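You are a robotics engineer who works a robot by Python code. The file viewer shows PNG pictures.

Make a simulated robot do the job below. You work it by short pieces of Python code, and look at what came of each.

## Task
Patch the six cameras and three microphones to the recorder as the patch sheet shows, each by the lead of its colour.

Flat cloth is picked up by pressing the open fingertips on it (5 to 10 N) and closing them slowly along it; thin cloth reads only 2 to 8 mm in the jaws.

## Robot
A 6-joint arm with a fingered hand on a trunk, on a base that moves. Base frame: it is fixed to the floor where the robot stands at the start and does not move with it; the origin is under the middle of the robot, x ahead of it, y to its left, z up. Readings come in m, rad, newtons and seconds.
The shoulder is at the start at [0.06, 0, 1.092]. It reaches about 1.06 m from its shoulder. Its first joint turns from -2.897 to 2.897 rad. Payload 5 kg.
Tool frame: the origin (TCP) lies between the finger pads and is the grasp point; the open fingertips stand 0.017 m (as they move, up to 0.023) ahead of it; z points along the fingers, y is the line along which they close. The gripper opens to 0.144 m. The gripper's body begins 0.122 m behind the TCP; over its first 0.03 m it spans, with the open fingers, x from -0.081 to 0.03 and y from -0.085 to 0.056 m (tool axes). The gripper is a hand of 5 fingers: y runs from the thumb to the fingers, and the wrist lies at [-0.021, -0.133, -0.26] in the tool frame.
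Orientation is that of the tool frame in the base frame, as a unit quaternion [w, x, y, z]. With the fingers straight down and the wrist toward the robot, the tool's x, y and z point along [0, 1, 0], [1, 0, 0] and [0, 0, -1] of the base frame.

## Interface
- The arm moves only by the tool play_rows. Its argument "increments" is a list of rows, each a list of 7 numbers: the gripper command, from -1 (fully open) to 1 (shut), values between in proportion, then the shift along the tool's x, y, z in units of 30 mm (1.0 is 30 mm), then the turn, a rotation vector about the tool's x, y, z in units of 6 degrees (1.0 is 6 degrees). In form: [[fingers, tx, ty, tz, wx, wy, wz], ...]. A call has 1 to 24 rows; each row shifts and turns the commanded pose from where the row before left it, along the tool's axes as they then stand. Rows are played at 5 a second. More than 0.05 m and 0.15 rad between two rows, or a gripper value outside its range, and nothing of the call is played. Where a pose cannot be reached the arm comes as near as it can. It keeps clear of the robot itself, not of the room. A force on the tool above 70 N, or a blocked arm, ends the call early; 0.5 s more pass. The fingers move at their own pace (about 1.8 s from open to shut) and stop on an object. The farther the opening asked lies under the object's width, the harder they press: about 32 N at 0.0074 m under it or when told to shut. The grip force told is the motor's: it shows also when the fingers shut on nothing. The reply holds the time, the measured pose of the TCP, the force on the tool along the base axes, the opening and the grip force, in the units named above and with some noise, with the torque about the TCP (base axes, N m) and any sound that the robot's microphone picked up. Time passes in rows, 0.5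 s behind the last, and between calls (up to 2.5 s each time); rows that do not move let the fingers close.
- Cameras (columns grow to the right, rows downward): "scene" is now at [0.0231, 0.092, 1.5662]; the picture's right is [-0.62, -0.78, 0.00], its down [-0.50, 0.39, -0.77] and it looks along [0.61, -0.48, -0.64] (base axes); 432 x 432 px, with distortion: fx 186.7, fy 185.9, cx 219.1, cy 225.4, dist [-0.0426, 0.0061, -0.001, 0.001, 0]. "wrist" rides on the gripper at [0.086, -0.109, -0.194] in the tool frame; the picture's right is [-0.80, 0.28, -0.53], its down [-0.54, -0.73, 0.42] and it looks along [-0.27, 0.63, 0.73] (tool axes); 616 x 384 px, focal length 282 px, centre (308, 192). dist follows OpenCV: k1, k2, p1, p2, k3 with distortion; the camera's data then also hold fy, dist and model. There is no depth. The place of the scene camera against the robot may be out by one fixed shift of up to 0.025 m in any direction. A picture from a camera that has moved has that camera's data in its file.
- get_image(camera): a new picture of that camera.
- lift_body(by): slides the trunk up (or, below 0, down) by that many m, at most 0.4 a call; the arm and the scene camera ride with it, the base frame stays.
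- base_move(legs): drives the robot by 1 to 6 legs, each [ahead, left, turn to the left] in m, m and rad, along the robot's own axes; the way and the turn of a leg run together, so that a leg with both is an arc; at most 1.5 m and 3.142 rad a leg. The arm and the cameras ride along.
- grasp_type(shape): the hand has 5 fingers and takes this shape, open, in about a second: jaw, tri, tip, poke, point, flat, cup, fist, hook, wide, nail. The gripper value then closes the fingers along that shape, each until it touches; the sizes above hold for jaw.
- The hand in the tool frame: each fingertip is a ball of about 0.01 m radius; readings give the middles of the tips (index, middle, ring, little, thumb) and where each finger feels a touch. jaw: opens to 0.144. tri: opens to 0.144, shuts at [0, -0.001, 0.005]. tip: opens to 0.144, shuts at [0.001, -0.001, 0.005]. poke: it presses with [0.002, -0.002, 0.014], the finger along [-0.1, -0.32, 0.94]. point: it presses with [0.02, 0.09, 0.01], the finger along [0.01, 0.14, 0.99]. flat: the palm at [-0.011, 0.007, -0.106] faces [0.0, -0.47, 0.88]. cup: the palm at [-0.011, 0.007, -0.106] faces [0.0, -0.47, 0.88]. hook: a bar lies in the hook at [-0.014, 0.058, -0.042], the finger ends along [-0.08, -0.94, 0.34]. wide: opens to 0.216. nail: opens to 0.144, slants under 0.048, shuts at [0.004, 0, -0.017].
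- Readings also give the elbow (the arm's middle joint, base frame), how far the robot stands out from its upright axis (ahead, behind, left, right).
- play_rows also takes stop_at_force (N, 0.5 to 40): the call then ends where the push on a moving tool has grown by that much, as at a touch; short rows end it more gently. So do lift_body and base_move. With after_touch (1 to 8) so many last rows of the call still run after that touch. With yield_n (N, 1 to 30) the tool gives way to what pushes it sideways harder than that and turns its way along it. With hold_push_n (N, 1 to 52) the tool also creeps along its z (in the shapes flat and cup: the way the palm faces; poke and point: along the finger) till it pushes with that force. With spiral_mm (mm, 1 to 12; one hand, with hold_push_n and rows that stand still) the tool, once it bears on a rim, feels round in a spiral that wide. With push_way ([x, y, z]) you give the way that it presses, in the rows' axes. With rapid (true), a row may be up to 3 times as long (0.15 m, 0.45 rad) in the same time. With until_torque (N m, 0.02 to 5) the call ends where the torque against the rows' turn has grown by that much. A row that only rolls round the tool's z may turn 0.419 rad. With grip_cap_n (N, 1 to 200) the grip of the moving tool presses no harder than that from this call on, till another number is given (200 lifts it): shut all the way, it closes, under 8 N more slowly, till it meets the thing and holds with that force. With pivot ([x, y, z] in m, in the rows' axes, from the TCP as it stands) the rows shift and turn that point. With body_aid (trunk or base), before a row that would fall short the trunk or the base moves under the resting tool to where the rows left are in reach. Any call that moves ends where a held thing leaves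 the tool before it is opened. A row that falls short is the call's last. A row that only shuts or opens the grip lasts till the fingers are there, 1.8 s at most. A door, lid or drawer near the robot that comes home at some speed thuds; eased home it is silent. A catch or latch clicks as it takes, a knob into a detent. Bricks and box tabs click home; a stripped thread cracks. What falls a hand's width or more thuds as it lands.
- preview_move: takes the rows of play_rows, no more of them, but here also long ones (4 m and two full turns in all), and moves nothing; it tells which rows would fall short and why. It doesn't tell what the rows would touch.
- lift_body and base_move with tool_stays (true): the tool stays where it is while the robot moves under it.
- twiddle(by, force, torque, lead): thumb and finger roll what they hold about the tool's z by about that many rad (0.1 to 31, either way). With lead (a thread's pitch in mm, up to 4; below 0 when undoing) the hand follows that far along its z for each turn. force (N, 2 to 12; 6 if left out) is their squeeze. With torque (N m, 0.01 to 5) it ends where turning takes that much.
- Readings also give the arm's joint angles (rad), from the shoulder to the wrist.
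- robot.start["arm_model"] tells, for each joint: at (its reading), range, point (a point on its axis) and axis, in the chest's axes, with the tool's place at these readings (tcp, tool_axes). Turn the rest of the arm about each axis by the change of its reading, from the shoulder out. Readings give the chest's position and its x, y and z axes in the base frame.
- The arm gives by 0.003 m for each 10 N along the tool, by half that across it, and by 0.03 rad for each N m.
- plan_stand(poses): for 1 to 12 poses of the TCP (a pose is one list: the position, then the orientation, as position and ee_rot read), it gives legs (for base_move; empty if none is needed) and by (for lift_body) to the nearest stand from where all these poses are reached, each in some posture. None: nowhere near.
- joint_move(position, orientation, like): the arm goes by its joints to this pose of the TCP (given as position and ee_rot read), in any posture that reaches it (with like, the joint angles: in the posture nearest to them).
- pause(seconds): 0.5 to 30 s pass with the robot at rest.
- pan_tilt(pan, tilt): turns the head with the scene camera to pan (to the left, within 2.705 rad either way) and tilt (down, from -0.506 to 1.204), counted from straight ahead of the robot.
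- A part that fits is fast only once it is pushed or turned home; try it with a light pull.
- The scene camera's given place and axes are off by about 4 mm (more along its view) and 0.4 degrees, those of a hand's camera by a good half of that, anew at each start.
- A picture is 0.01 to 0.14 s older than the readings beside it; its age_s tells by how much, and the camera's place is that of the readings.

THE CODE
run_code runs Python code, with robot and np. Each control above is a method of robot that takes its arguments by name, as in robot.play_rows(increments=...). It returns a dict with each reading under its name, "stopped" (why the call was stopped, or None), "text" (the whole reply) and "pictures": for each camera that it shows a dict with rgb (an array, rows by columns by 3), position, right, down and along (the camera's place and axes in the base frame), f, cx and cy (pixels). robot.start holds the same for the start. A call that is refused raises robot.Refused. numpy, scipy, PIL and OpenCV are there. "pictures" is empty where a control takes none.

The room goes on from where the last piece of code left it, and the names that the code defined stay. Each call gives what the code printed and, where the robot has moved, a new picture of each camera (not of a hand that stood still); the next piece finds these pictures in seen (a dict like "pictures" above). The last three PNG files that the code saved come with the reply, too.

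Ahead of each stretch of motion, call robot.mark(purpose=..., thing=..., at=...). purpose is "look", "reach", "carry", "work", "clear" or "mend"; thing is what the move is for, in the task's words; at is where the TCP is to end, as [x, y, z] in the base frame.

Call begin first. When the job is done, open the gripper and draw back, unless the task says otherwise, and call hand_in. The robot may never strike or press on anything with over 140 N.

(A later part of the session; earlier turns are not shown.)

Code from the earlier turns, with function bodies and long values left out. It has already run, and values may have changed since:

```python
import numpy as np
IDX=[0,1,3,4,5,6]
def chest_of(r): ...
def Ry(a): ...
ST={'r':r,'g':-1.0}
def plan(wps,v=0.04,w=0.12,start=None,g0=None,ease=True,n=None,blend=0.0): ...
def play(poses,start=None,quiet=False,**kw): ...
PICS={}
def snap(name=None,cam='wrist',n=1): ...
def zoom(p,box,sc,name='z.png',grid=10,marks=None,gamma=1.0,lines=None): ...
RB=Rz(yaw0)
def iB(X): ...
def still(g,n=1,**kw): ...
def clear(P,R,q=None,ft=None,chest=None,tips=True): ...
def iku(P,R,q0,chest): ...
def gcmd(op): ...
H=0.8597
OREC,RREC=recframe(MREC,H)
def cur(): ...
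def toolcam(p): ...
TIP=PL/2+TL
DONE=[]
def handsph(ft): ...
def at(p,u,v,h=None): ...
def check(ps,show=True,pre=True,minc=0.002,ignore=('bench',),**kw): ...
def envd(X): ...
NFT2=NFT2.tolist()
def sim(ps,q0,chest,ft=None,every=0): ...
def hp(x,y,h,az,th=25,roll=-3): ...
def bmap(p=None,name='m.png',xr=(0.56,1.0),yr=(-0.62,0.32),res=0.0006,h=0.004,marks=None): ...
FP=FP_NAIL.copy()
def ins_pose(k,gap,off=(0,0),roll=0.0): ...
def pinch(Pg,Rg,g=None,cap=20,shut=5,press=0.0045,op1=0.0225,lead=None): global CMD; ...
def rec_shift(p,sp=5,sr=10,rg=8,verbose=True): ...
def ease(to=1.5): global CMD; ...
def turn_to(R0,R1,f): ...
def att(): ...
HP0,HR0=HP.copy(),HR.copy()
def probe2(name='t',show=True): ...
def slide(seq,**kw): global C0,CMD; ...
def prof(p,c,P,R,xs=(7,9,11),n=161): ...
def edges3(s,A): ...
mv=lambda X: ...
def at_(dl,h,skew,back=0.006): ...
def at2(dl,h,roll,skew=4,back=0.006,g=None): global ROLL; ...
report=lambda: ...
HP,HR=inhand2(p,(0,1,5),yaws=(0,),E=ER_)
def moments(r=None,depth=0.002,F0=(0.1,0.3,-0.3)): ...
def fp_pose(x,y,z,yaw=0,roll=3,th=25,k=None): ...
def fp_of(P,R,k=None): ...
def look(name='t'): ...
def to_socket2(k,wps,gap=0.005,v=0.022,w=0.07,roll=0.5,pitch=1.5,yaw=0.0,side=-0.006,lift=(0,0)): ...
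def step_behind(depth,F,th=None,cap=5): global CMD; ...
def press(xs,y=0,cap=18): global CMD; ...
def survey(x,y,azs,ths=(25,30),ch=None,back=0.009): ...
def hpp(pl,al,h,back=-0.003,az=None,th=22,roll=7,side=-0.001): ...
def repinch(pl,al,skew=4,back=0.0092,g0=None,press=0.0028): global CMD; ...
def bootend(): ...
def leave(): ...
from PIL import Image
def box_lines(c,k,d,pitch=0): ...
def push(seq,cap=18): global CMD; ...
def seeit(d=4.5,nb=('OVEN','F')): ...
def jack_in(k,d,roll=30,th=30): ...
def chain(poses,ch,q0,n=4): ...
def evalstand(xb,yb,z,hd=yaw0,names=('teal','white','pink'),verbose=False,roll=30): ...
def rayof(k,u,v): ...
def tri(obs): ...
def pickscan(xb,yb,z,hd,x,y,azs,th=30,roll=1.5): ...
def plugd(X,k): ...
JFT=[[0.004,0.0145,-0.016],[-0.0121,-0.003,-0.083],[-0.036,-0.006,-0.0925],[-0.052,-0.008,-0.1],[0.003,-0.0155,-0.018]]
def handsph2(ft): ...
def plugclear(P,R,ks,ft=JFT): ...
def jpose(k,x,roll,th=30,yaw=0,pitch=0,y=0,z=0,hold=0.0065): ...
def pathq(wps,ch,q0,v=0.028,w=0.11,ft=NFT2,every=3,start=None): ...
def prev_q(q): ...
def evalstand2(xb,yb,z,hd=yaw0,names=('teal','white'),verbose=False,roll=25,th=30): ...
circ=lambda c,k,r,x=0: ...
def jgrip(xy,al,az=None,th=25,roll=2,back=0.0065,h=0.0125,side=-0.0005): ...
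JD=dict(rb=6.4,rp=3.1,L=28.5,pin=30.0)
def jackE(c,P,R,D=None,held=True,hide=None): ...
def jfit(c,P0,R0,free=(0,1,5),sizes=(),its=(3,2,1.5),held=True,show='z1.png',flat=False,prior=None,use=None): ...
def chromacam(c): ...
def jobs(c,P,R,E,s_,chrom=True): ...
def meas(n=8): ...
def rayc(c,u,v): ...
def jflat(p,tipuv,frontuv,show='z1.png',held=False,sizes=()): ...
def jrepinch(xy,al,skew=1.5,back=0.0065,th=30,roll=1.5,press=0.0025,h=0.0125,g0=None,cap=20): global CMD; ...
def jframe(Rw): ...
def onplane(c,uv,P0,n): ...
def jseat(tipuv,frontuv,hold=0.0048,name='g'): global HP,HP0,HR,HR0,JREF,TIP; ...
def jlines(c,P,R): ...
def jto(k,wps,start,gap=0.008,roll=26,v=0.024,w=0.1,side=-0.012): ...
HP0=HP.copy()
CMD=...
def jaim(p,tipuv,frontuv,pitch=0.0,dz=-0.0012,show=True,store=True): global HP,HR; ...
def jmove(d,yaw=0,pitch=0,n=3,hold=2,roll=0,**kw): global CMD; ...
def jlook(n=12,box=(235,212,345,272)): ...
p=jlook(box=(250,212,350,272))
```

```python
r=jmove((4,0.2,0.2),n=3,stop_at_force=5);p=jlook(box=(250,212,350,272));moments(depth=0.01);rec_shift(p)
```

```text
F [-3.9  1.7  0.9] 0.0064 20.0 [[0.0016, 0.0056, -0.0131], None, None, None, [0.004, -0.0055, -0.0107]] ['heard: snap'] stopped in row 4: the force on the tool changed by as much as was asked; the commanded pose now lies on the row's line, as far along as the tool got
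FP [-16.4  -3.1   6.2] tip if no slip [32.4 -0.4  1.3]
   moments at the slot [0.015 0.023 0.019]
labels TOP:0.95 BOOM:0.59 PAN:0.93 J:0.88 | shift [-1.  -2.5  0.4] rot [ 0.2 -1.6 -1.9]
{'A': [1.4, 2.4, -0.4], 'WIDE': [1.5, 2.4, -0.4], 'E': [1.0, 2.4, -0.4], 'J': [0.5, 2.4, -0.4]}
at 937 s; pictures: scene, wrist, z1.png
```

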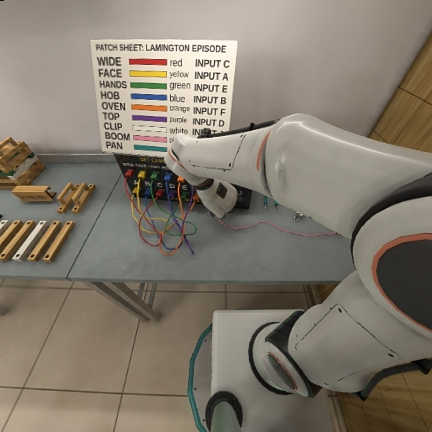

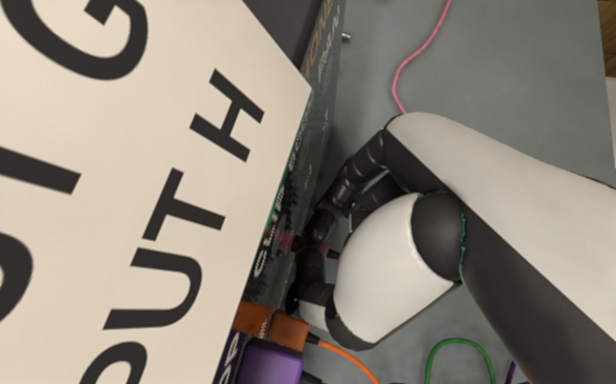

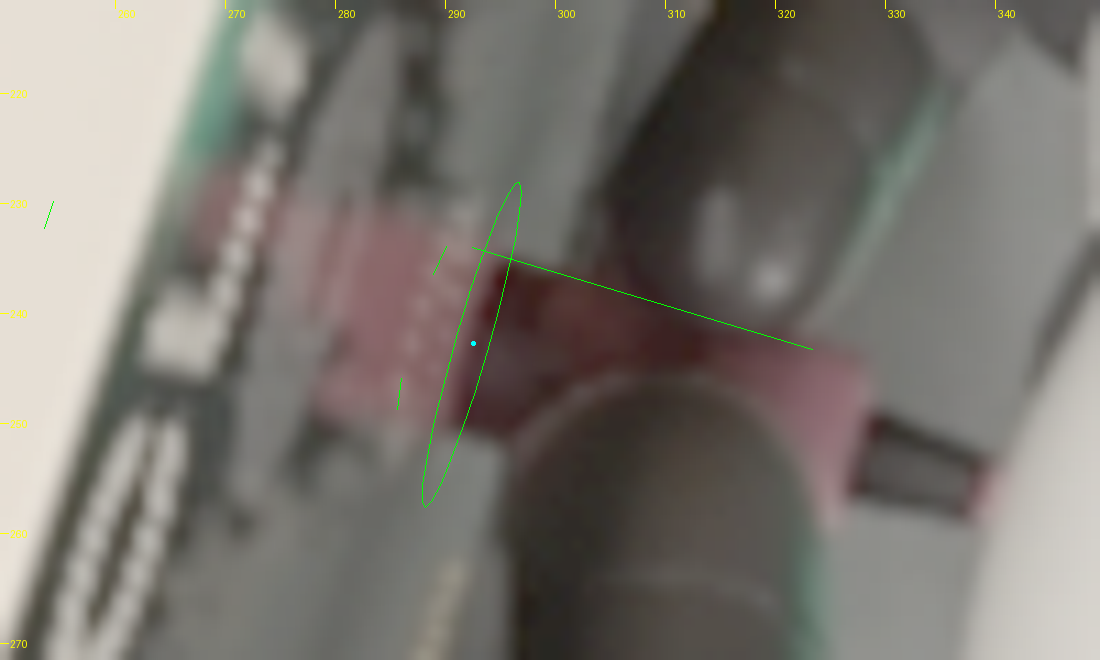

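```python
DONE.append('G')
bmap(xr=(0.6,1.25),yr=(-0.87,-0.1),res=0.0007)
def jleave(op=0.021):
    P,R=CMD;up=R@HR[:,2];ax=RREC[:,0];g=gcmd(op)
    return [(P-ax*0.0015,R,gcmd(0.014)),(P-ax*0.004+up*0.002,R,g),(P-ax*0.010+up*0.008,R,g),(P-ax*0.02+up*0.018,R,g)]
L=jleave();gj=gcmd(0.022)
Ph,Rh=jgrip((0.9425,-0.4222),np.radians(168),169,th=30,roll=1.5,h=0.034)
W=[(*hp(0.835,-0.25,0.10,5,15,27),gj),(*hp(0.83,-0.37,0.12,50,5,22),gj),(*hp(0.87,-0.44,0.10,115,18,8),gj),(*hp(0.93,-0.432,0.06,158,28,2),gj),(Ph,Rh,gj)]
ps=L+plan(W,v=0.03,w=0.125,start=L[-1][:2],g0=L[-1][2],blend=1.2)
q=sim(ps,ST['r']['joint angles'],chest_of(ST['r']),every=4);check(ps,ft=NFT2)
print(min(min(min(v) for v in plugclear(P,R,['TOP','F']).values()) for P,R,g in ps))
```

```text
33 rows err 0.0 dq 0.24 margin [2.24 1.12 0.39 2.02 0.63 0.5 ] end [ 0.33  0.71  1.2  -0.23  2.23 -2.35] {'bench': (0.023, 32), 'rec': (0.007, 0)}
[[-0.6  -0.02  2.04 -0.83  1.24  2.5 ]
 [-0.62 -0.09  2.08 -0.84  1.29  2.48]
 [-0.37 -0.3   2.16 -0.65  1.35  1.72]
 [-0.12 -0.35  2.16 -0.56  1.31  0.95]
 [ 0.11 -0.32  2.11 -0.4   1.25  0.22]
 [ 0.34 -0.23  2.09  0.02  1.17 -0.6 ]
 [ 0.49 -0.03  1.96  0.23  1.37 -1.38]
 [ 0.46  0.32  1.64  0.1   1.76 -1.87]
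 [ 0.35  0.67  1.25 -0.19  2.19 -2.31]]
33 rows; ikerr 0.0 max dq 0.24 end q [ 0.33  0.71  1.2  -0.23  2.23 -2.35] {'bench': (0.023, 32), 'rec': (0.007, 0), 'sheet': (0.043, 0)}
10
at 937 s; pictures: scene, wrist, m.png
```

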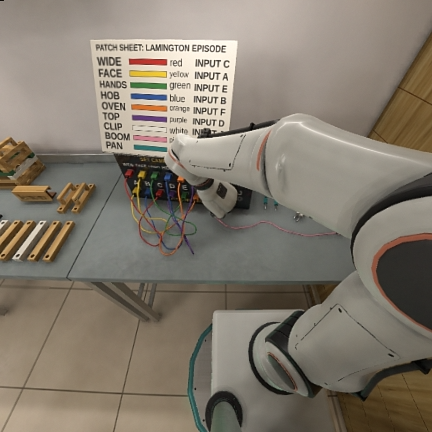

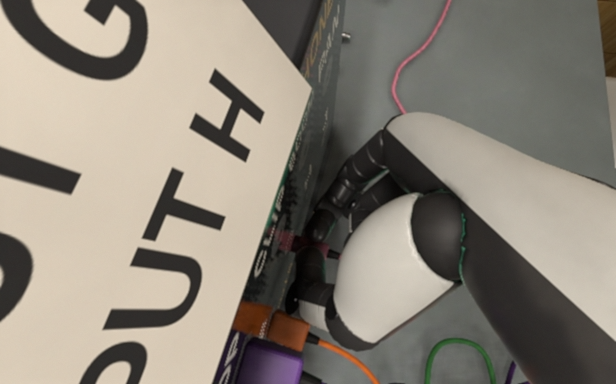

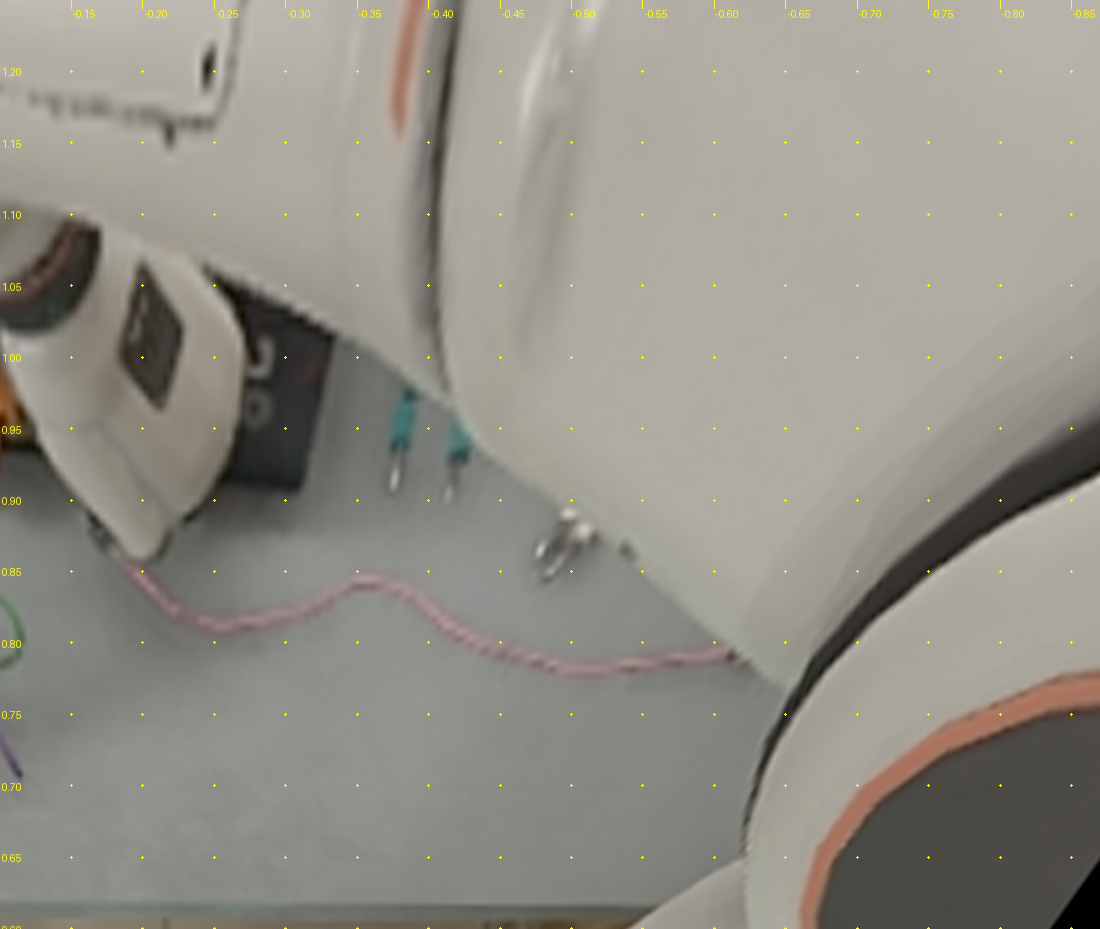

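```python
robot.mark(purpose='clear',thing='pink lead at G',at=L[-1][0].tolist())
r=play(ps[:4],start=CMD,quiet=True);PICS['Gdone']=snap(n=2)
KK='H';WHAT='teal lead to H'
robot.mark(purpose='reach',thing='a jack of the teal lead',at=ps[-1][0].tolist())
r=play(ps[4:],start=ps[3][:2]);CMD=ps[-1][:2]
p=snap('h',n=8);Image.fromarray(p['rgb'].astype('uint8')).resize((1232,768),Image.LANCZOS).save('w.png')
zoom(p,(235,205,345,300),9,'z1.png',gamma=0.8);zoom(PICS['Gdone'],(225,200,345,290),7,'z2.png',gamma=0.5)
print(np.round(RB.T@(meas()[0]-CMD[0])*1000,1))
```

```text
t:945.8 | position:[0.778, -0.6821, 0.877] | ft_force:[0.1, 0.1, -0.5] | ft_torque:[0.02, 0.06, 0.0] | opening:0.0212 | finger_force:0.1 | joint angles:[0.333, 0.712, 0.0, 1.197, -0.23, 2.239, -2.36] | stopped:  | []
[ 0.5  0.9 -0. ]
at 946 s; pictures: scene, wrist, w.png, z1.png, z2.png
```

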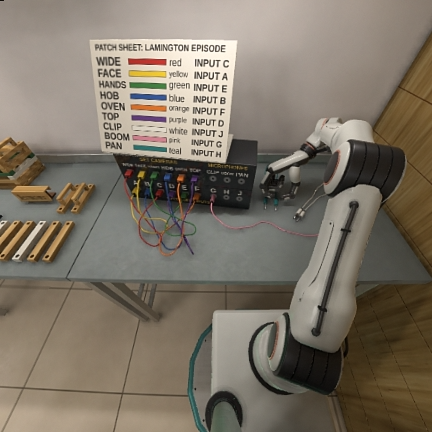

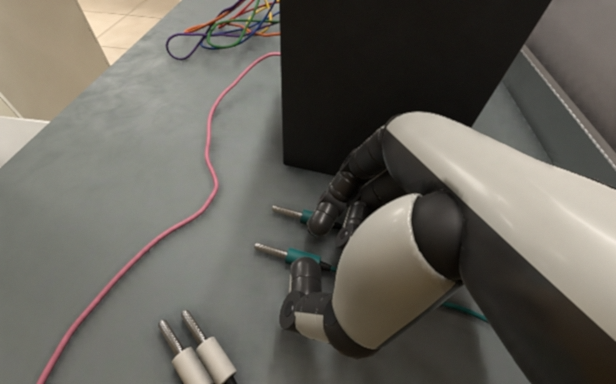

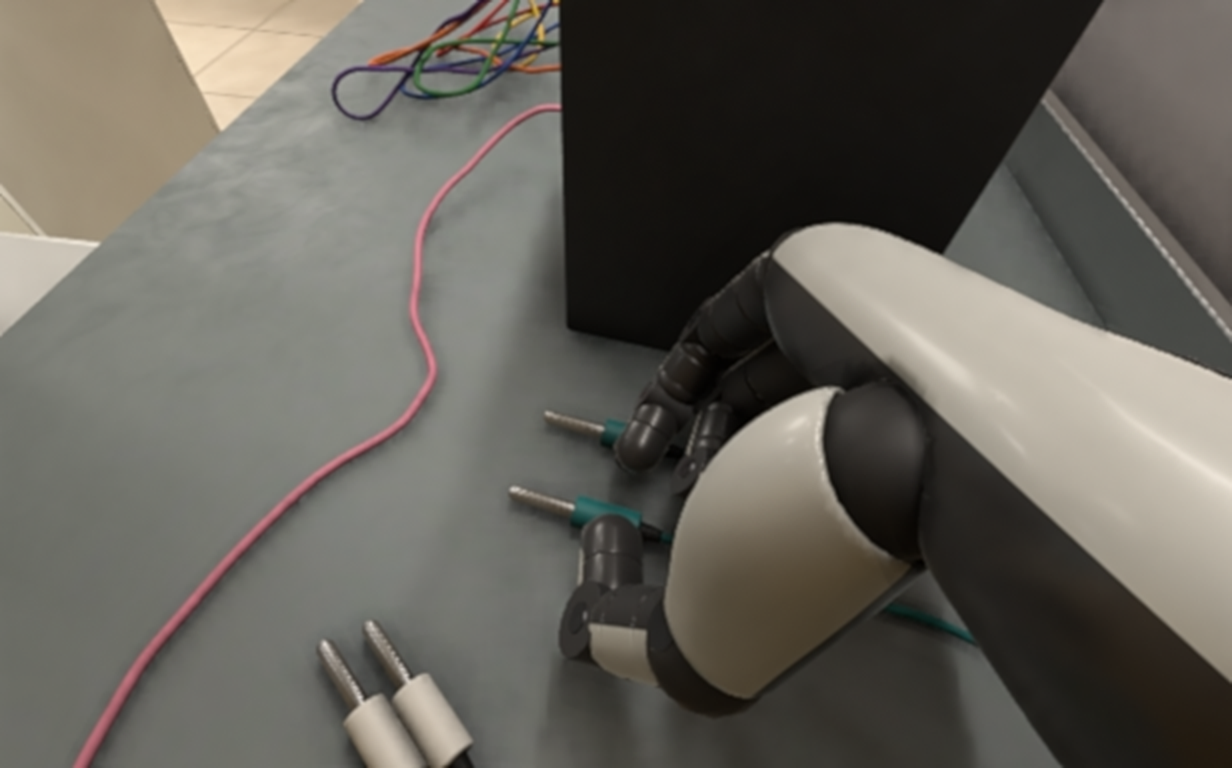

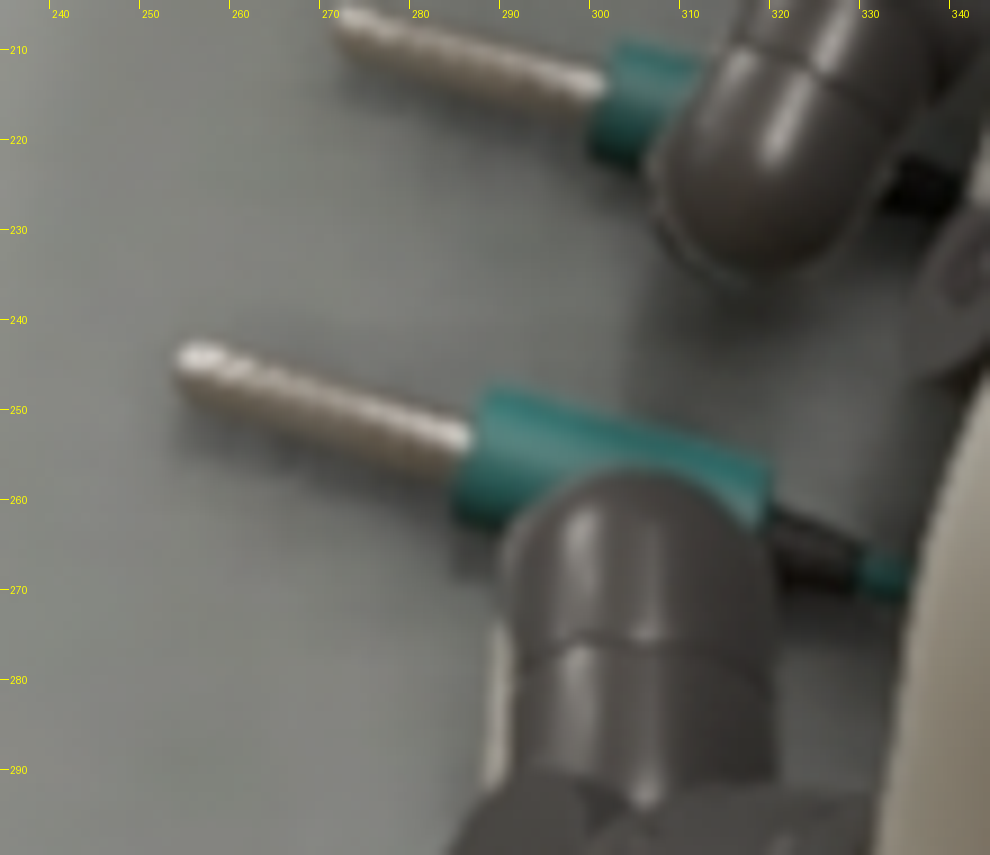

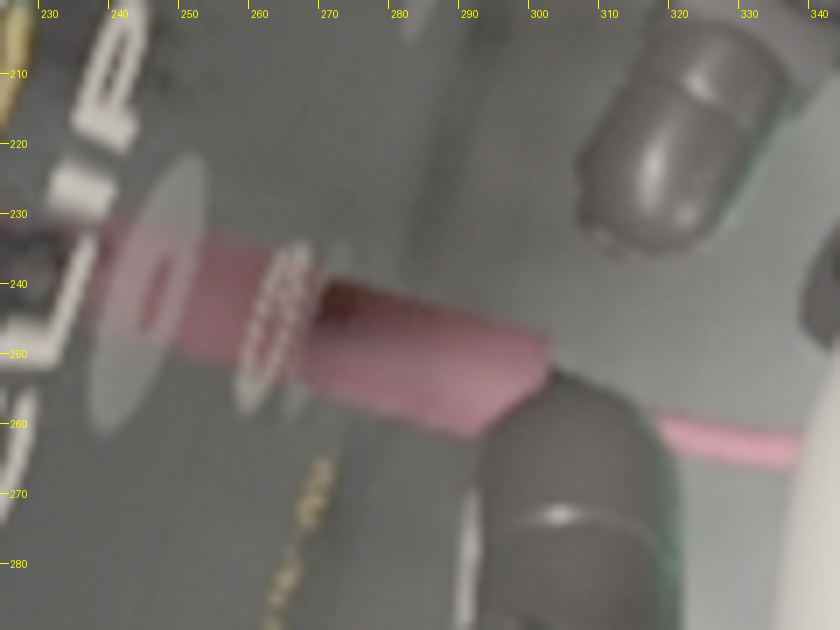

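```python
def jclick(p,tipuv,frontuv):
    hh=JD['rb']*1e-3;a=at(p,*tipuv,hh);b=at(p,*frontuv,hh);al=np.arctan2(*(a-b)[1::-1]);u=np.array([np.cos(al),np.sin(al),0]);X=b-u*(JD['L']/2e3+0.0007)
    print('jack',np.round(X[:2],4),round(np.degrees(al),1),'pin',round(np.linalg.norm(a-b)*1000,1));return X[:2],al
def jpinch(xy,al,skew=0,back=0.0085,th=30,roll=1.5,press=0.002,op=0.022):
    global CMD
    CMD=meas();Pg,Rg=jgrip(xy,al,np.degrees(al)+skew,th=th,roll=roll,back=back,h=0.0122)
    q,e=iku(Pg,Rg,ST['r']['joint angles'],chest_of(ST['r']));print(np.round(RB.T@(Pg+Rg@FP-CMD[0]-CMD[1]@FP)*1000,1),np.round(q[IDX],2),{k:round(v,3) for k,v in clear(Pg,Rg,q,ft=NFT2).items() if v<0.04})
    robot.mark(purpose='reach',thing='a jack of the '+WHAT.split()[0]+' lead',at=Pg.tolist())
    ok=pinch(Pg,Rg,g=gcmd(op),press=press,op1=op-0.001,shut=4)
    if ok: ease()
    p=snap('g',n=8);zoom(p,(240,212,345,272),11,'z1.png',gamma=0.7);print(np.round(iB(cur()[0]+cur()[1]@FP)-[0,0,H],4));return ok
xy,al=jclick(p,(253.8,245.3),(286.3,254.3))
for nm,a,b in (('wA',(161.3,319.5),(181.5,351)),('wB',(184.3,310),(205.5,341))): jclick(p,a,b)
PICS['white0']=p
jpinch(xy,al)
```

```text
jack [ 0.9429 -0.4223] 170.4 pin 29.5
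jack [ 0.8795 -0.5091] 140.5 pin 28.1
jack [ 0.8934 -0.5015] 140.1 pin 28.6
[  1.8  -1.  -21.7] [ 0.32  0.74  1.2  -0.22  2.2  -2.36] {'bench': 0.001, 'rec': 0.039}
t:947.4 | position:[0.7794, -0.6826, 0.864] | ft_force:[0.3, -1.6, 3.3] | ft_torque:[0.08, -0.08, -0.01] | opening:0.0215 | finger_force:0.1 | joint angles:[0.326, 0.733, 0.0, 1.192, -0.227, 2.222, -2.374] | stopped: stopped in row 5: the force on the tool changed by as much as was aske | ['touch: [[-0.0024, 0.0379, -0.0131], -, -, -, -]']
touch world [[0.9613, -0.3857, 0.0138], None, None, None, None]
[[ 0.9539 -0.4012  0.0202]
 [ 0.9476 -0.4453  0.0216]]
[ 0.9511 -0.4228  0.0207]
at 947 s; pictures: scene, wrist, z1.png
```

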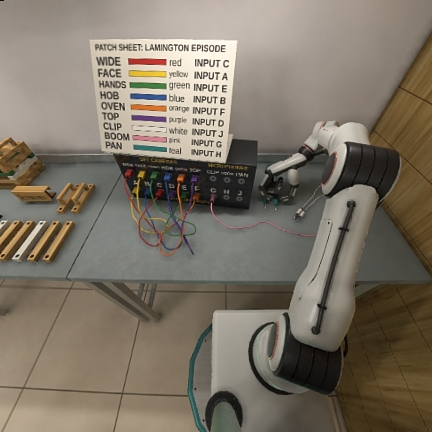

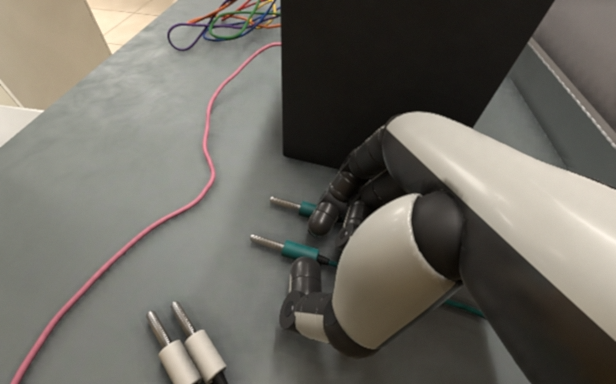

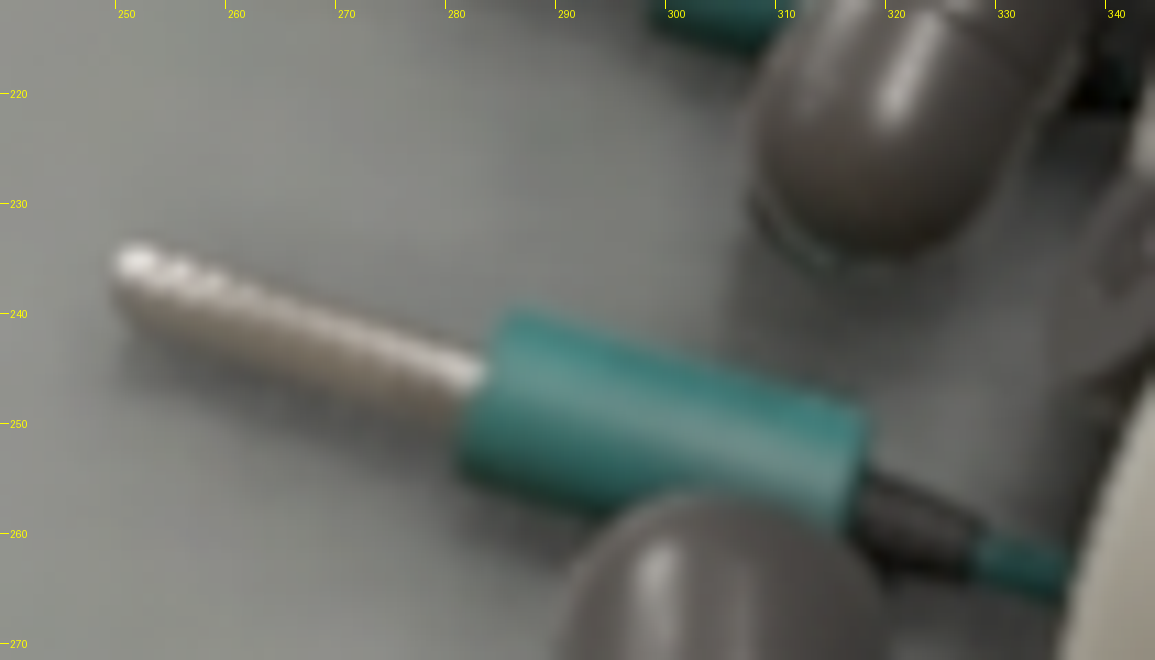

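```python
def handsph2(ft):
    S=handsph(ft);t=np.array(ft[4]);i=np.array(ft[0]);return np.vstack([S,[0.002,t[1]-0.021,t[2]-0.006,0.0125],[i[0],i[1]+0.019,i[2]-0.004,0.0105]])
xy,al=jclick(PICS['g'],(249.8,236.6),(283.2,246.8))
CMD=meas()
Pg,Rg=hpp(xy,al,0.0142,0.0085,np.degrees(al)-0.5,30,-9,0.0008)
q,e=iku(Pg,Rg,ST['r']['joint angles'],chest_of(ST['r']));print(np.round(q[IDX],2),{k:round(v,3) for k,v in clear(Pg,Rg,q,ft=NFT2).items() if v<0.06})
Fp=CMD[0]+CMD[1]@FP;Fg=Pg+Rg@FP;g1=gcmd(0.019);ps=[]
for f,fz in ((0.45,0.0),(0.85,0.3),(1,0.7),(1,1.0),(1,1.15),(1,1.15)):
    Rm=turn_to(CMD[1],Rg,f);X=Fp+(Fg-Fp)*np.array([f,f,fz]);ps.append((X-Rm@FP,Rm,g1))
r=play(ps,start=CMD,stop_at_force=9,grip_cap_n=20);CMD=ps[-1][:2] if not r['stopped'] else meas()
print(np.round(iB(cur()[0]+cur()[1]@FP)-[0,0,H],4))
if not r['stopped']:
    r=still(1.0,4);print(r['fingertips'][0],r['fingertips'][4]);ease()
p=snap('g',n=8);zoom(p,(240,202,345,272),11,'z1.png',gamma=0.7);print(np.round(iB(meas()[0]+cur()[1]@FP)-[0,0,H],4))
```

```text
jack [ 0.9422 -0.4239] 170.1 pin 29.3
[ 0.38  0.78  1.2  -0.15  2.3  -2.52] {'bench': -0.0, 'rec': 0.049}
t:948.9 | position:[0.779, -0.6853, 0.8587] | ft_force:[-0.1, -0.6, 4.0] | ft_torque:[-0.09, 0.0, 0.0] | opening:0.0199 | finger_force:0.0 | joint angles:[0.38, 0.784, 0.0, 1.185, -0.173, 2.309, -2.522] | stopped:  | ['touch: [-, -, -, -, [-0.0031, -0.0241, -0.0078]]']
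[ 0.9509 -0.4274  0.0151]
t:950.5 | position:[0.7791, -0.685, 0.8574] | ft_force:[0.2, -2.3, 2.0] | mean force:[-0.23, -0.58, 2.9] | ft_torque:[-0.05, -0.01, -0.02] | opening:0.005 | finger_force:20.0 | joint angles:[0.382, 0.785, 0.0, 1.185, -0.173, 2.307, -2.522] | stopped:  | ['touch: [[0.0053, 0.005, -0.0094], -, -, -, [0.0057, -0.0087, -0.0092]]']
[0.0052, 0.0115, -0.0164] [0.0043, -0.015, -0.0183]
[ 0.9508 -0.4274  0.0136]
at 951 s; pictures: scene, wrist, z1.png
```

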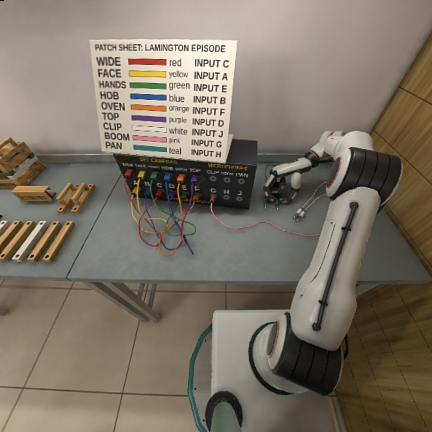

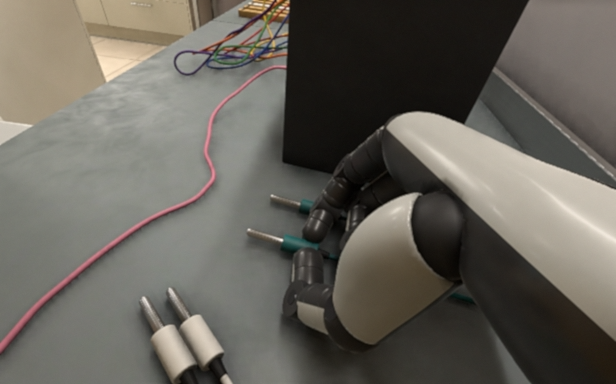

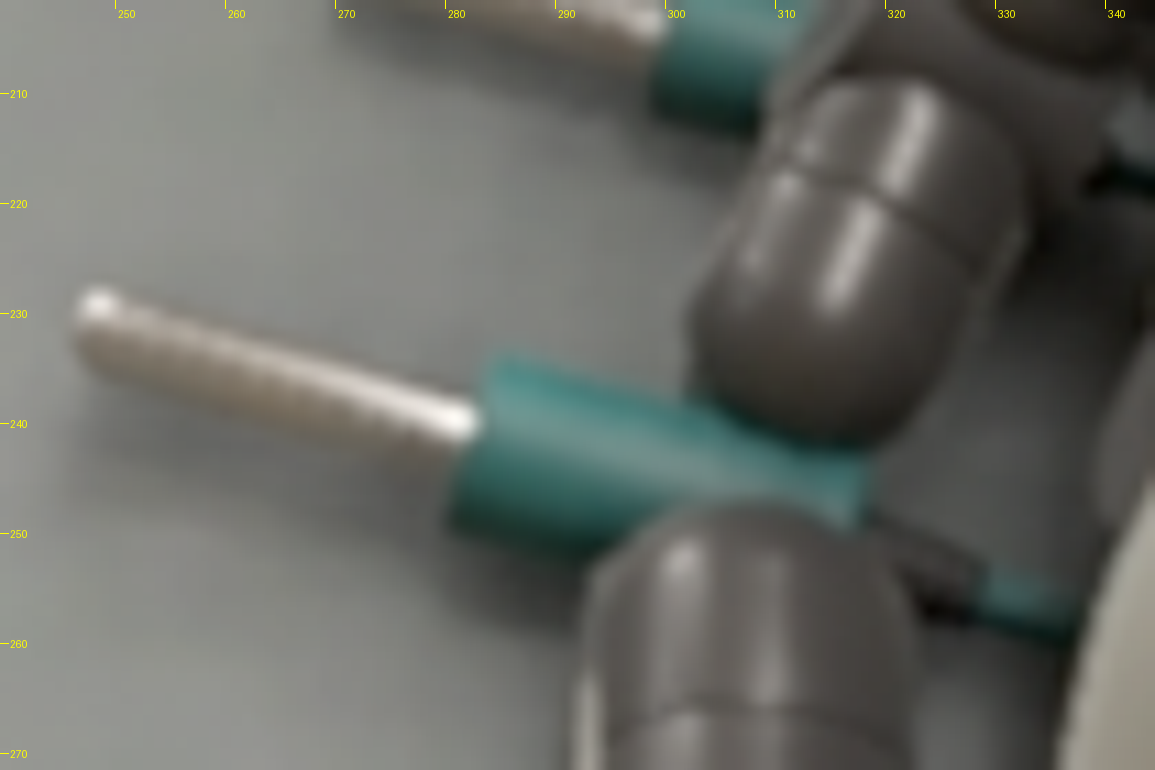

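```python
jseat((246.3,231.3),(283.0,241.3),hold=0.0075)
CMD=meas();P0,R0=CMD
A=[(P0+[0,0,0.005],R0,1),(P0+[0,0,0.014],R0,1)]
A+=plan([(*hp(0.935,-0.432,0.12,160,25,0),1),(*hp(0.885,-0.44,0.40,125,20,8),1),(*hp(0.85,-0.46,0.645,95,20,8),1)],v=0.042,w=0.1,start=A[-1][:2],g0=1,blend=1.2)
A2=plan([(*hp(0.78,-0.57,0.67,70,20,10),1),(*hp(0.715,-0.70,0.655,45,20,12),1)],v=0.036,w=0.11,start=A[-1][:2],g0=1,blend=1.2)
ch=chest_of(ST['r']);q=sim(A,ST['r']['joint angles'],ch,ft=JFT,every=4);q=sim(A2,q,ch,ft=JFT,every=3)
C=jto('H',[hp(0.72,-0.67,0.58,42,18,14),hp(0.755,-0.56,0.47,38,10,20),hp(0.795,-0.42,0.31,28,4,25),hp(0.822,-0.31,0.14,10,10,27)],A2[-1][:2],roll=36,v=0.036)
q2=sim(C,q,ch,ft=JFT,every=3)
for ps_ in (A,A2):
    m={}
    for P,R,g in ps_:
        for k,v in clear(P,R,ft=JFT).items(): m[k]=min(m.get(k,9),round(v,3))
    print(m)
```

```text
held [ 9.8 -1.3 -7.5] -3.4 pin 31.3
19 rows err 0.0741 dq 0.19 margin [2.15 1.27 0.17 2.26 0.   0.48] end [ 0.71  0.3   0.21 -0.28  2.67 -1.08] {'bench': (0.006, 0)}
[[ 0.38  0.78  1.18 -0.17  2.31 -2.52]
 [ 0.39  0.62  1.25 -0.14  2.25 -2.38]
 [ 0.44  0.32  1.25 -0.15  2.25 -1.99]
 [ 0.48  0.24  0.91 -0.34  2.51 -1.69]
 [ 0.6   0.34  0.32 -0.53  2.86 -1.47]]
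10 rows err 0.0818 dq 0.09 margin [1.54 1.72 0.17 2.51 0.15 1.92] end [ 1.32  0.28  0.21 -0.36  2.6  -0.85] {}
[[ 0.71  0.3   0.21 -0.28  2.67 -1.08]
 [ 0.9   0.27  0.21 -0.32  2.72 -1.05]
 [ 1.14  0.25  0.21 -0.34  2.7  -0.98]
 [ 1.31  0.27  0.21 -0.36  2.62 -0.87]]
29 rows err 0.0725 dq 0.24 margin [1.54 1.08 0.17 1.83 0.   0.45] end [-0.6  -0.21  2.24 -0.85  1.22  2.54] {}
[[ 1.32  0.28  0.21 -0.36  2.6  -0.85]
 [ 1.15  0.24  0.32 -0.82  2.86 -1.09]
 [ 0.84  0.06  0.7  -1.    2.73 -0.92]
 [ 0.57 -0.18  1.2  -0.84  2.3  -0.38]
 [ 0.3  -0.29  1.51 -0.82  2.1   0.05]
 [ 0.09 -0.35  1.77 -0.75  1.89  0.51]
 [-0.09 -0.38  2.02 -0.66  1.63  1.05]
 [-0.32 -0.37  2.19 -0.66  1.39  1.66]
 [-0.56 -0.28  2.27 -0.8   1.24  2.34]
 [-0.6  -0.22  2.25 -0.86  1.22  2.55]]
{'bench': 0.006, 'lip': 0.153, 'wall': 0.133, 'rwall': 0.198, 'rec': 0.049, 'sheet': 0.141, 'kit': 0.688, 'panel': 0.536, 'strip': 0.17}
{'bench': 0.635, 'lip': 0.688, 'wall': 0.333, 'rwall': 0.046, 'rec': 0.467, 'sheet': 0.342, 'kit': 0.973, 'panel': 0.546, 'strip': 0.174}
at 951 s; pictures: z1.png
```

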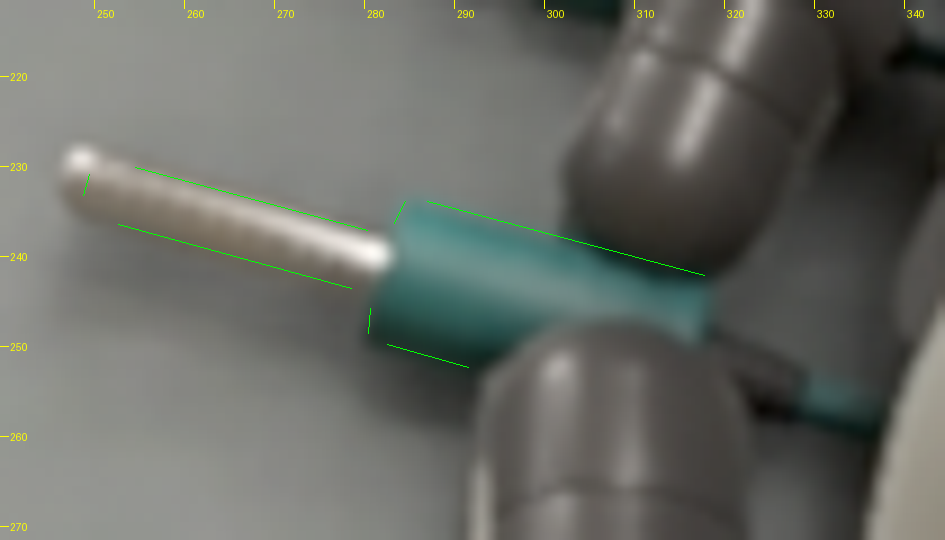

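```python
def jtilt(p,tipuv,frontuv,pitch,dz=0.0):
    c0=toolcam(p);Rp=HR0@Ry(-np.radians(pitch));n=Rp[:,2];piv=HP0+HR0[:,0]*((FP-HP0)@HR0[:,0])+HR0[:,2]*dz
    a=onplane(c0,tipuv,piv,n);b=onplane(c0,frontuv,piv,n);x=(a-b)/np.linalg.norm(a-b);R=np.stack([x,np.cross(n,x),n],1)
    print(pitch,'pin',round(np.linalg.norm(a-b)*1000,1),'yaw',round(np.degrees(np.arctan2(*(HR0.T@x)[1::-1])),1),'TH_eff',round(np.degrees(np.arcsin(x[2])),1),'tool yaw',round(np.degrees(np.arctan2(-x[1],x[0])),1));return a-x*TIP,R
for t_ in (0,5,10,15): HPt,HRt=jtilt(PICS['g'],(246.3,231.3),(283.0,241.3),t_)
HP,HR=jtilt(PICS['g'],(246.3,231.3),(283.0,241.3),9)
for dz_ in (0.10,0.13):
    print('dz',dz_);ch1=(ch[0]+[0,0,dz_],ch[1])
    A=[(P0+[0,0,0.005],R0,1),(P0+[0,0,0.014],R0,1)]
    A+=plan([(*hp(0.935,-0.432,0.10,160,28,0),1),(*hp(0.90,-0.44,0.30,135,30,3),1)],v=0.042,w=0.1,start=A[-1][:2],g0=1,blend=1.2)
    q=sim(A,ST['r']['joint angles'],ch,ft=JFT);S1=(A[-1][0]+[0,0,dz_],A[-1][1])
    A2=plan([(*hp(0.85,-0.46,0.63,95,40,0),1),(*hp(0.79,-0.56,0.655,60,45,0),1),(*hp(0.73,-0.69,0.645,25,42,0),1)],v=0.036,w=0.11,start=S1,g0=1,blend=1.2)
    q=sim(A2,q,ch1,ft=JFT,every=3)
    C=jto('H',[hp(0.735,-0.66,0.57,22,34,5),hp(0.765,-0.56,0.46,20,18,14),hp(0.805,-0.42,0.30,15,4,20),hp(0.83,-0.31,0.14,5,6,22)],A2[-1][:2],roll=30,v=0.036)
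    q2=sim(C,q,ch1,ft=JFT,every=3)
    for d_ in (0.013,0.029):
        Pi,Ri=ins_pose('H',-d_,roll=30);qq=iku(Pi,Ri,q2,ch1)[0];print(d_,np.round(qq[IDX],2),plugclear(Pi,Ri,['TOP','G']),{k:round(v,3) for k,v in clear(Pi,Ri,qq,ft=JFT,chest=ch1).items() if v<0.05})
```

```text
0 pin 31.3 yaw 0.0 TH_eff 29.8 tool yaw 1.7
5 pin 30.1 yaw 3.8 TH_eff 24.2 tool yaw 4.9
10 pin 29.4 yaw 7.6 TH_eff 18.6 tool yaw 7.8
15 pin 29.0 yaw 11.4 TH_eff 13.1 tool yaw 10.4
9 pin 29.5 yaw 6.8 TH_eff 19.8 tool yaw 7.2
dz 0.1
11 rows err 0.0 dq 0.11 margin [2.36 1.27 1.13 2.68 0.46 0.48] end [ 0.51  0.29  1.17 -0.15  2.4  -1.84] {'bench': (0.006, 0)}
20 rows err 0.0 dq 0.12 margin [1.53 1.27 0.86 2.66 0.42 1.16] end [ 1.33 -0.2   1.17  0.13  1.8  -0.3 ] {}
[[ 0.51  0.29  1.17 -0.15  2.4  -1.84]
 [ 0.6   0.21  1.11 -0.07  2.43 -1.61]
 [ 0.71  0.14  0.96  0.02  2.44 -1.26]
 [ 0.86  0.06  0.92  0.1   2.36 -0.97]
 [ 1.05 -0.06  1.05  0.18  2.21 -0.77]
 [ 1.21 -0.14  1.12  0.2   2.07 -0.59]
 [ 1.31 -0.19  1.16  0.16  1.88 -0.39]]
28 rows err 0.0 dq 0.22 margin [1.53 1.01 0.3  2.08 1.06 0.49] end [-0.56  0.05  2.19 -0.78  1.18  2.5 ] {}
[[ 1.33 -0.2   1.17  0.13  1.8  -0.3 ]
 [ 1.16 -0.33  1.4  -0.07  1.7  -0.17]
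 [ 0.82 -0.42  1.58 -0.39  1.69  0.06]
 [ 0.48 -0.46  1.75 -0.63  1.71  0.35]
 [ 0.2  -0.43  1.9  -0.76  1.7   0.64]
 [-0.01 -0.37  2.04 -0.76  1.61  0.97]
 [-0.18 -0.29  2.18 -0.7   1.41  1.38]
 [-0.39 -0.15  2.26 -0.71  1.24  1.93]
 [-0.56  0.02  2.22 -0.77  1.18  2.46]
 [-0.56  0.05  2.19 -0.78  1.18  2.5 ]]
0.013 [-0.53  0.09  2.14 -0.78  1.18  2.47] {'TOP': (55, 60), 'G': (16, 20)} {'bench': 0.045, 'rec': 0.027, 'sheet': 0.027}
0.029 [-0.51  0.13  2.1  -0.78  1.17  2.45] {'TOP': (52, 60), 'G': (14, 23)} {'bench': 0.045, 'rec': 0.011, 'sheet': 0.013}
dz 0.13
11 rows err 0.0 dq 0.11 margin [2.36 1.27 1.13 2.68 0.46 0.48] end [ 0.51  0.29  1.17 -0.15  2.4  -1.84] {'bench': (0.006, 0)}
20 rows err 0.0 dq 0.12 margin [1.53 1.21 1.02 2.62 0.46 1.16] end [ 1.33 -0.26  1.32  0.17  1.72 -0.32] {}
[[ 0.51  0.29  1.17 -0.15  2.4  -1.84]
 [ 0.6   0.2   1.15 -0.05  2.39 -1.61]
 [ 0.71  0.1   1.08  0.06  2.36 -1.27]
 [ 0.86 -0.01  1.09  0.15  2.26 -0.99]
 [ 1.05 -0.12  1.2   0.22  2.13 -0.8 ]
 [ 1.21 -0.2   1.26  0.24  1.99 -0.62]
 [ 1.31 -0.25  1.31  0.2   1.8  -0.41]]
28 rows err 0.0 dq 0.23 margin [1.53 0.98 0.27 2.09 1.14 0.42] end [-0.56  0.11  2.22 -0.77  1.1   2.57] {}
[[ 1.33 -0.26  1.32  0.17  1.72 -0.32]
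 [ 1.16 -0.38  1.52 -0.03  1.62 -0.17]
 [ 0.82 -0.46  1.69 -0.35  1.6   0.09]
 [ 0.48 -0.48  1.85 -0.6   1.62  0.4 ]
 [ 0.2  -0.44  1.99 -0.72  1.61  0.69]
 [-0.01 -0.37  2.11 -0.73  1.52  1.02]
 [-0.18 -0.26  2.24 -0.68  1.32  1.43]
 [-0.39 -0.11  2.3  -0.7   1.15  1.99]
 [-0.56  0.07  2.25 -0.77  1.1   2.53]
 [-0.56  0.11  2.22 -0.77  1.1   2.57]]
0.013 [-0.53  0.15  2.17 -0.78  1.09  2.54] {'TOP': (55, 60), 'G': (16, 20)} {'bench': 0.045, 'rec': 0.027, 'sheet': 0.027}
0.029 [-0.51  0.18  2.13 -0.78  1.09  2.52] {'TOP': (52, 60), 'G': (14, 23)} {'bench': 0.045, 'rec': 0.011, 'sheet': 0.013}
at 951 s; pictures: none, as the robot has not moved
```

```python
A=[(P0+[0,0,0.005],R0,1),(P0+[0,0,0.014],R0,1)]
A+=plan([(*hp(0.935,-0.432,0.10,160,28,0),1),(*hp(0.895,-0.44,0.34,128,35,0),1),(*hp(0.845,-0.465,0.625,85,52,-3),1),(*hp(0.79,-0.56,0.655,55,55,-3),1),(*hp(0.735,-0.69,0.645,22,48,0),1)],v=0.04,w=0.11,start=A[-1][:2],g0=1,blend=1.5)
q=sim(A,ST['r']['joint angles'],ch,ft=JFT,every=4);check(A,ft=JFT)
C=jto('H',[hp(0.742,-0.66,0.57,22,36,5),hp(0.78,-0.56,0.46,20,16,14),hp(0.822,-0.42,0.30,18,2,20),hp(0.835,-0.315,0.15,8,4,22)],A[-1][:2],roll=30,v=0.036)
q2=sim(C,q,ch,ft=JFT,every=3)
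m={}
for P,R,g in C:
    for k,v in clear(P,R,ft=JFT).items(): m[k]=min(m.get(k,9),round(v,3))
print(m,min(min(min(v) for v in plugclear(P,R,['TOP','G']).values()) for P,R,g in C),np.round([envd((P+R@(HP+HR[:,0]*TIP))[None])['rec'][0] for P,R,g in C],3))
```

```text
30 rows err 0.0 dq 0.16 margin [1.51 1.27 0.58 2.51 0.4  0.48] end [ 1.35  0.04  0.63  0.06  2.06 -0.15] {'bench': (0.006, 0)}
[[ 0.38  0.78  1.18 -0.17  2.31 -2.52]
 [ 0.39  0.63  1.25 -0.15  2.25 -2.35]
 [ 0.48  0.38  1.26 -0.1   2.33 -2.01]
 [ 0.6   0.24  1.12 -0.03  2.45 -1.64]
 [ 0.77  0.18  0.89  0.17  2.45 -1.13]
 [ 0.96  0.17  0.62  0.31  2.37 -0.62]
 [ 1.22  0.03  0.74  0.34  2.19 -0.41]
 [ 1.34  0.03  0.66  0.14  2.09 -0.22]]
30 rows; ikerr 0.0 max dq 0.16 end q [ 1.35  0.04  0.63  0.06  2.06 -0.15] {'bench': (0.006, 0), 'rec': (0.049, 0)}
28 rows err 0.0 dq 0.22 margin [1.51 1.18 0.46 1.92 0.77 0.71] end [-0.56 -0.08  2.06 -0.83  1.47  2.28] {}
[[ 1.35  0.04  0.63  0.06  2.06 -0.15]
 [ 1.15 -0.1   0.89 -0.21  2.04 -0.19]
 [ 0.77 -0.21  1.11 -0.61  2.06 -0.06]
 [ 0.43 -0.27  1.33 -0.85  2.07  0.15]
 [ 0.18 -0.28  1.54 -0.93  2.04  0.39]
 [-0.02 -0.28  1.74 -0.89  1.92  0.72]
 [-0.18 -0.27  1.94 -0.8   1.72  1.14]
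 [-0.4  -0.23  2.08 -0.79  1.55  1.73]
 [-0.56 -0.11  2.09 -0.82  1.48  2.24]
 [-0.56 -0.08  2.06 -0.83  1.47  2.28]]
{'bench': 0.045, 'lip': 0.354, 'wall': 0.319, 'rwall': 0.087, 'rec': 0.048, 'sheet': 0.045, 'kit': 0.485, 'panel': 0.349, 'strip': 0.271} 23 [0.583 0.552 0.515 0.477 0.439 0.4   0.362 0.324 0.288 0.251 0.214 0.178 0.141 0.107 0.076 0.051 0.036 0.028 0.028 0.028 0.028 0.028 0.025 0.019 0.015 0.01  0.008 0.008]
at 951 s; pictures: scene, wrist
```

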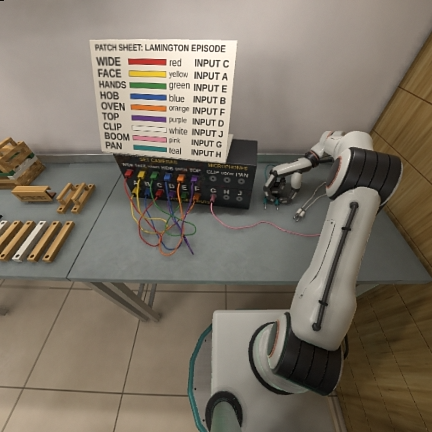

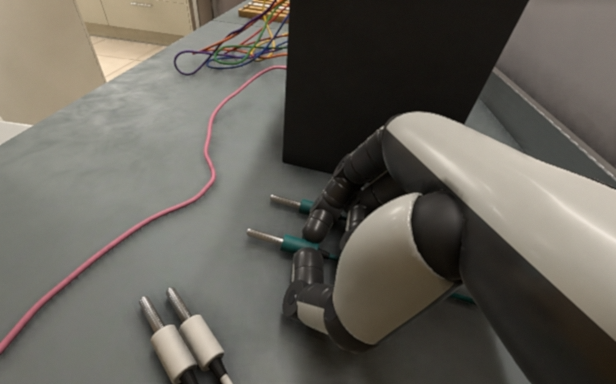

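```python
robot.mark(purpose='carry',thing=WHAT+', lifting its free end out from beside the recorder',at=C[-1][0].tolist())
r=play(A[:12],start=CMD);CMD=A[11][:2]
PICS['j1']=snap(n=4);PICS['sj1']=snap(cam='scene',n=4)
if not r['stopped'] and r['opening']>0.0035:
    r=play(A[12:],start=CMD);CMD=A[-1][:2]
zoom(PICS['j1'],(240,202,345,272),9,'z1.png',gamma=0.7);Image.fromarray(PICS['sj1']['rgb'].astype('uint8')).resize((1080,1080),Image.LANCZOS).save('z2.png')
```

```text
t:953.6 | position:[0.7156, -0.6781, 1.2146] | ft_force:[-0.4, 0.1, 0.2] | ft_torque:[0.04, 0.01, 0.01] | opening:0.0044 | finger_force:9.0 | joint angles:[0.609, 0.239, 0.0, 1.127, -0.035, 2.463, -1.651] | stopped:  | ['touch: [[0.0003, 0.005, -0.0102], -, -, -, [-0.0001, -0.0069, -0.0086]]']
t:958.9 | position:[0.5079, -0.8768, 1.4889] | ft_force:[0.0, 0.4, 0.6] | ft_torque:[-0.03, 0.01, 0.02] | opening:0.0041 | finger_force:8.9 | joint angles:[1.353, 0.047, 0.0, 0.634, 0.065, 2.054, -0.152] | stopped:  | ['touch: [[0.0038, 0.0047, -0.0112], -, -, -, [0.0016, -0.0075, -0.0094]]']
at 959 s; pictures: scene, wrist, z1.png, z2.png
```

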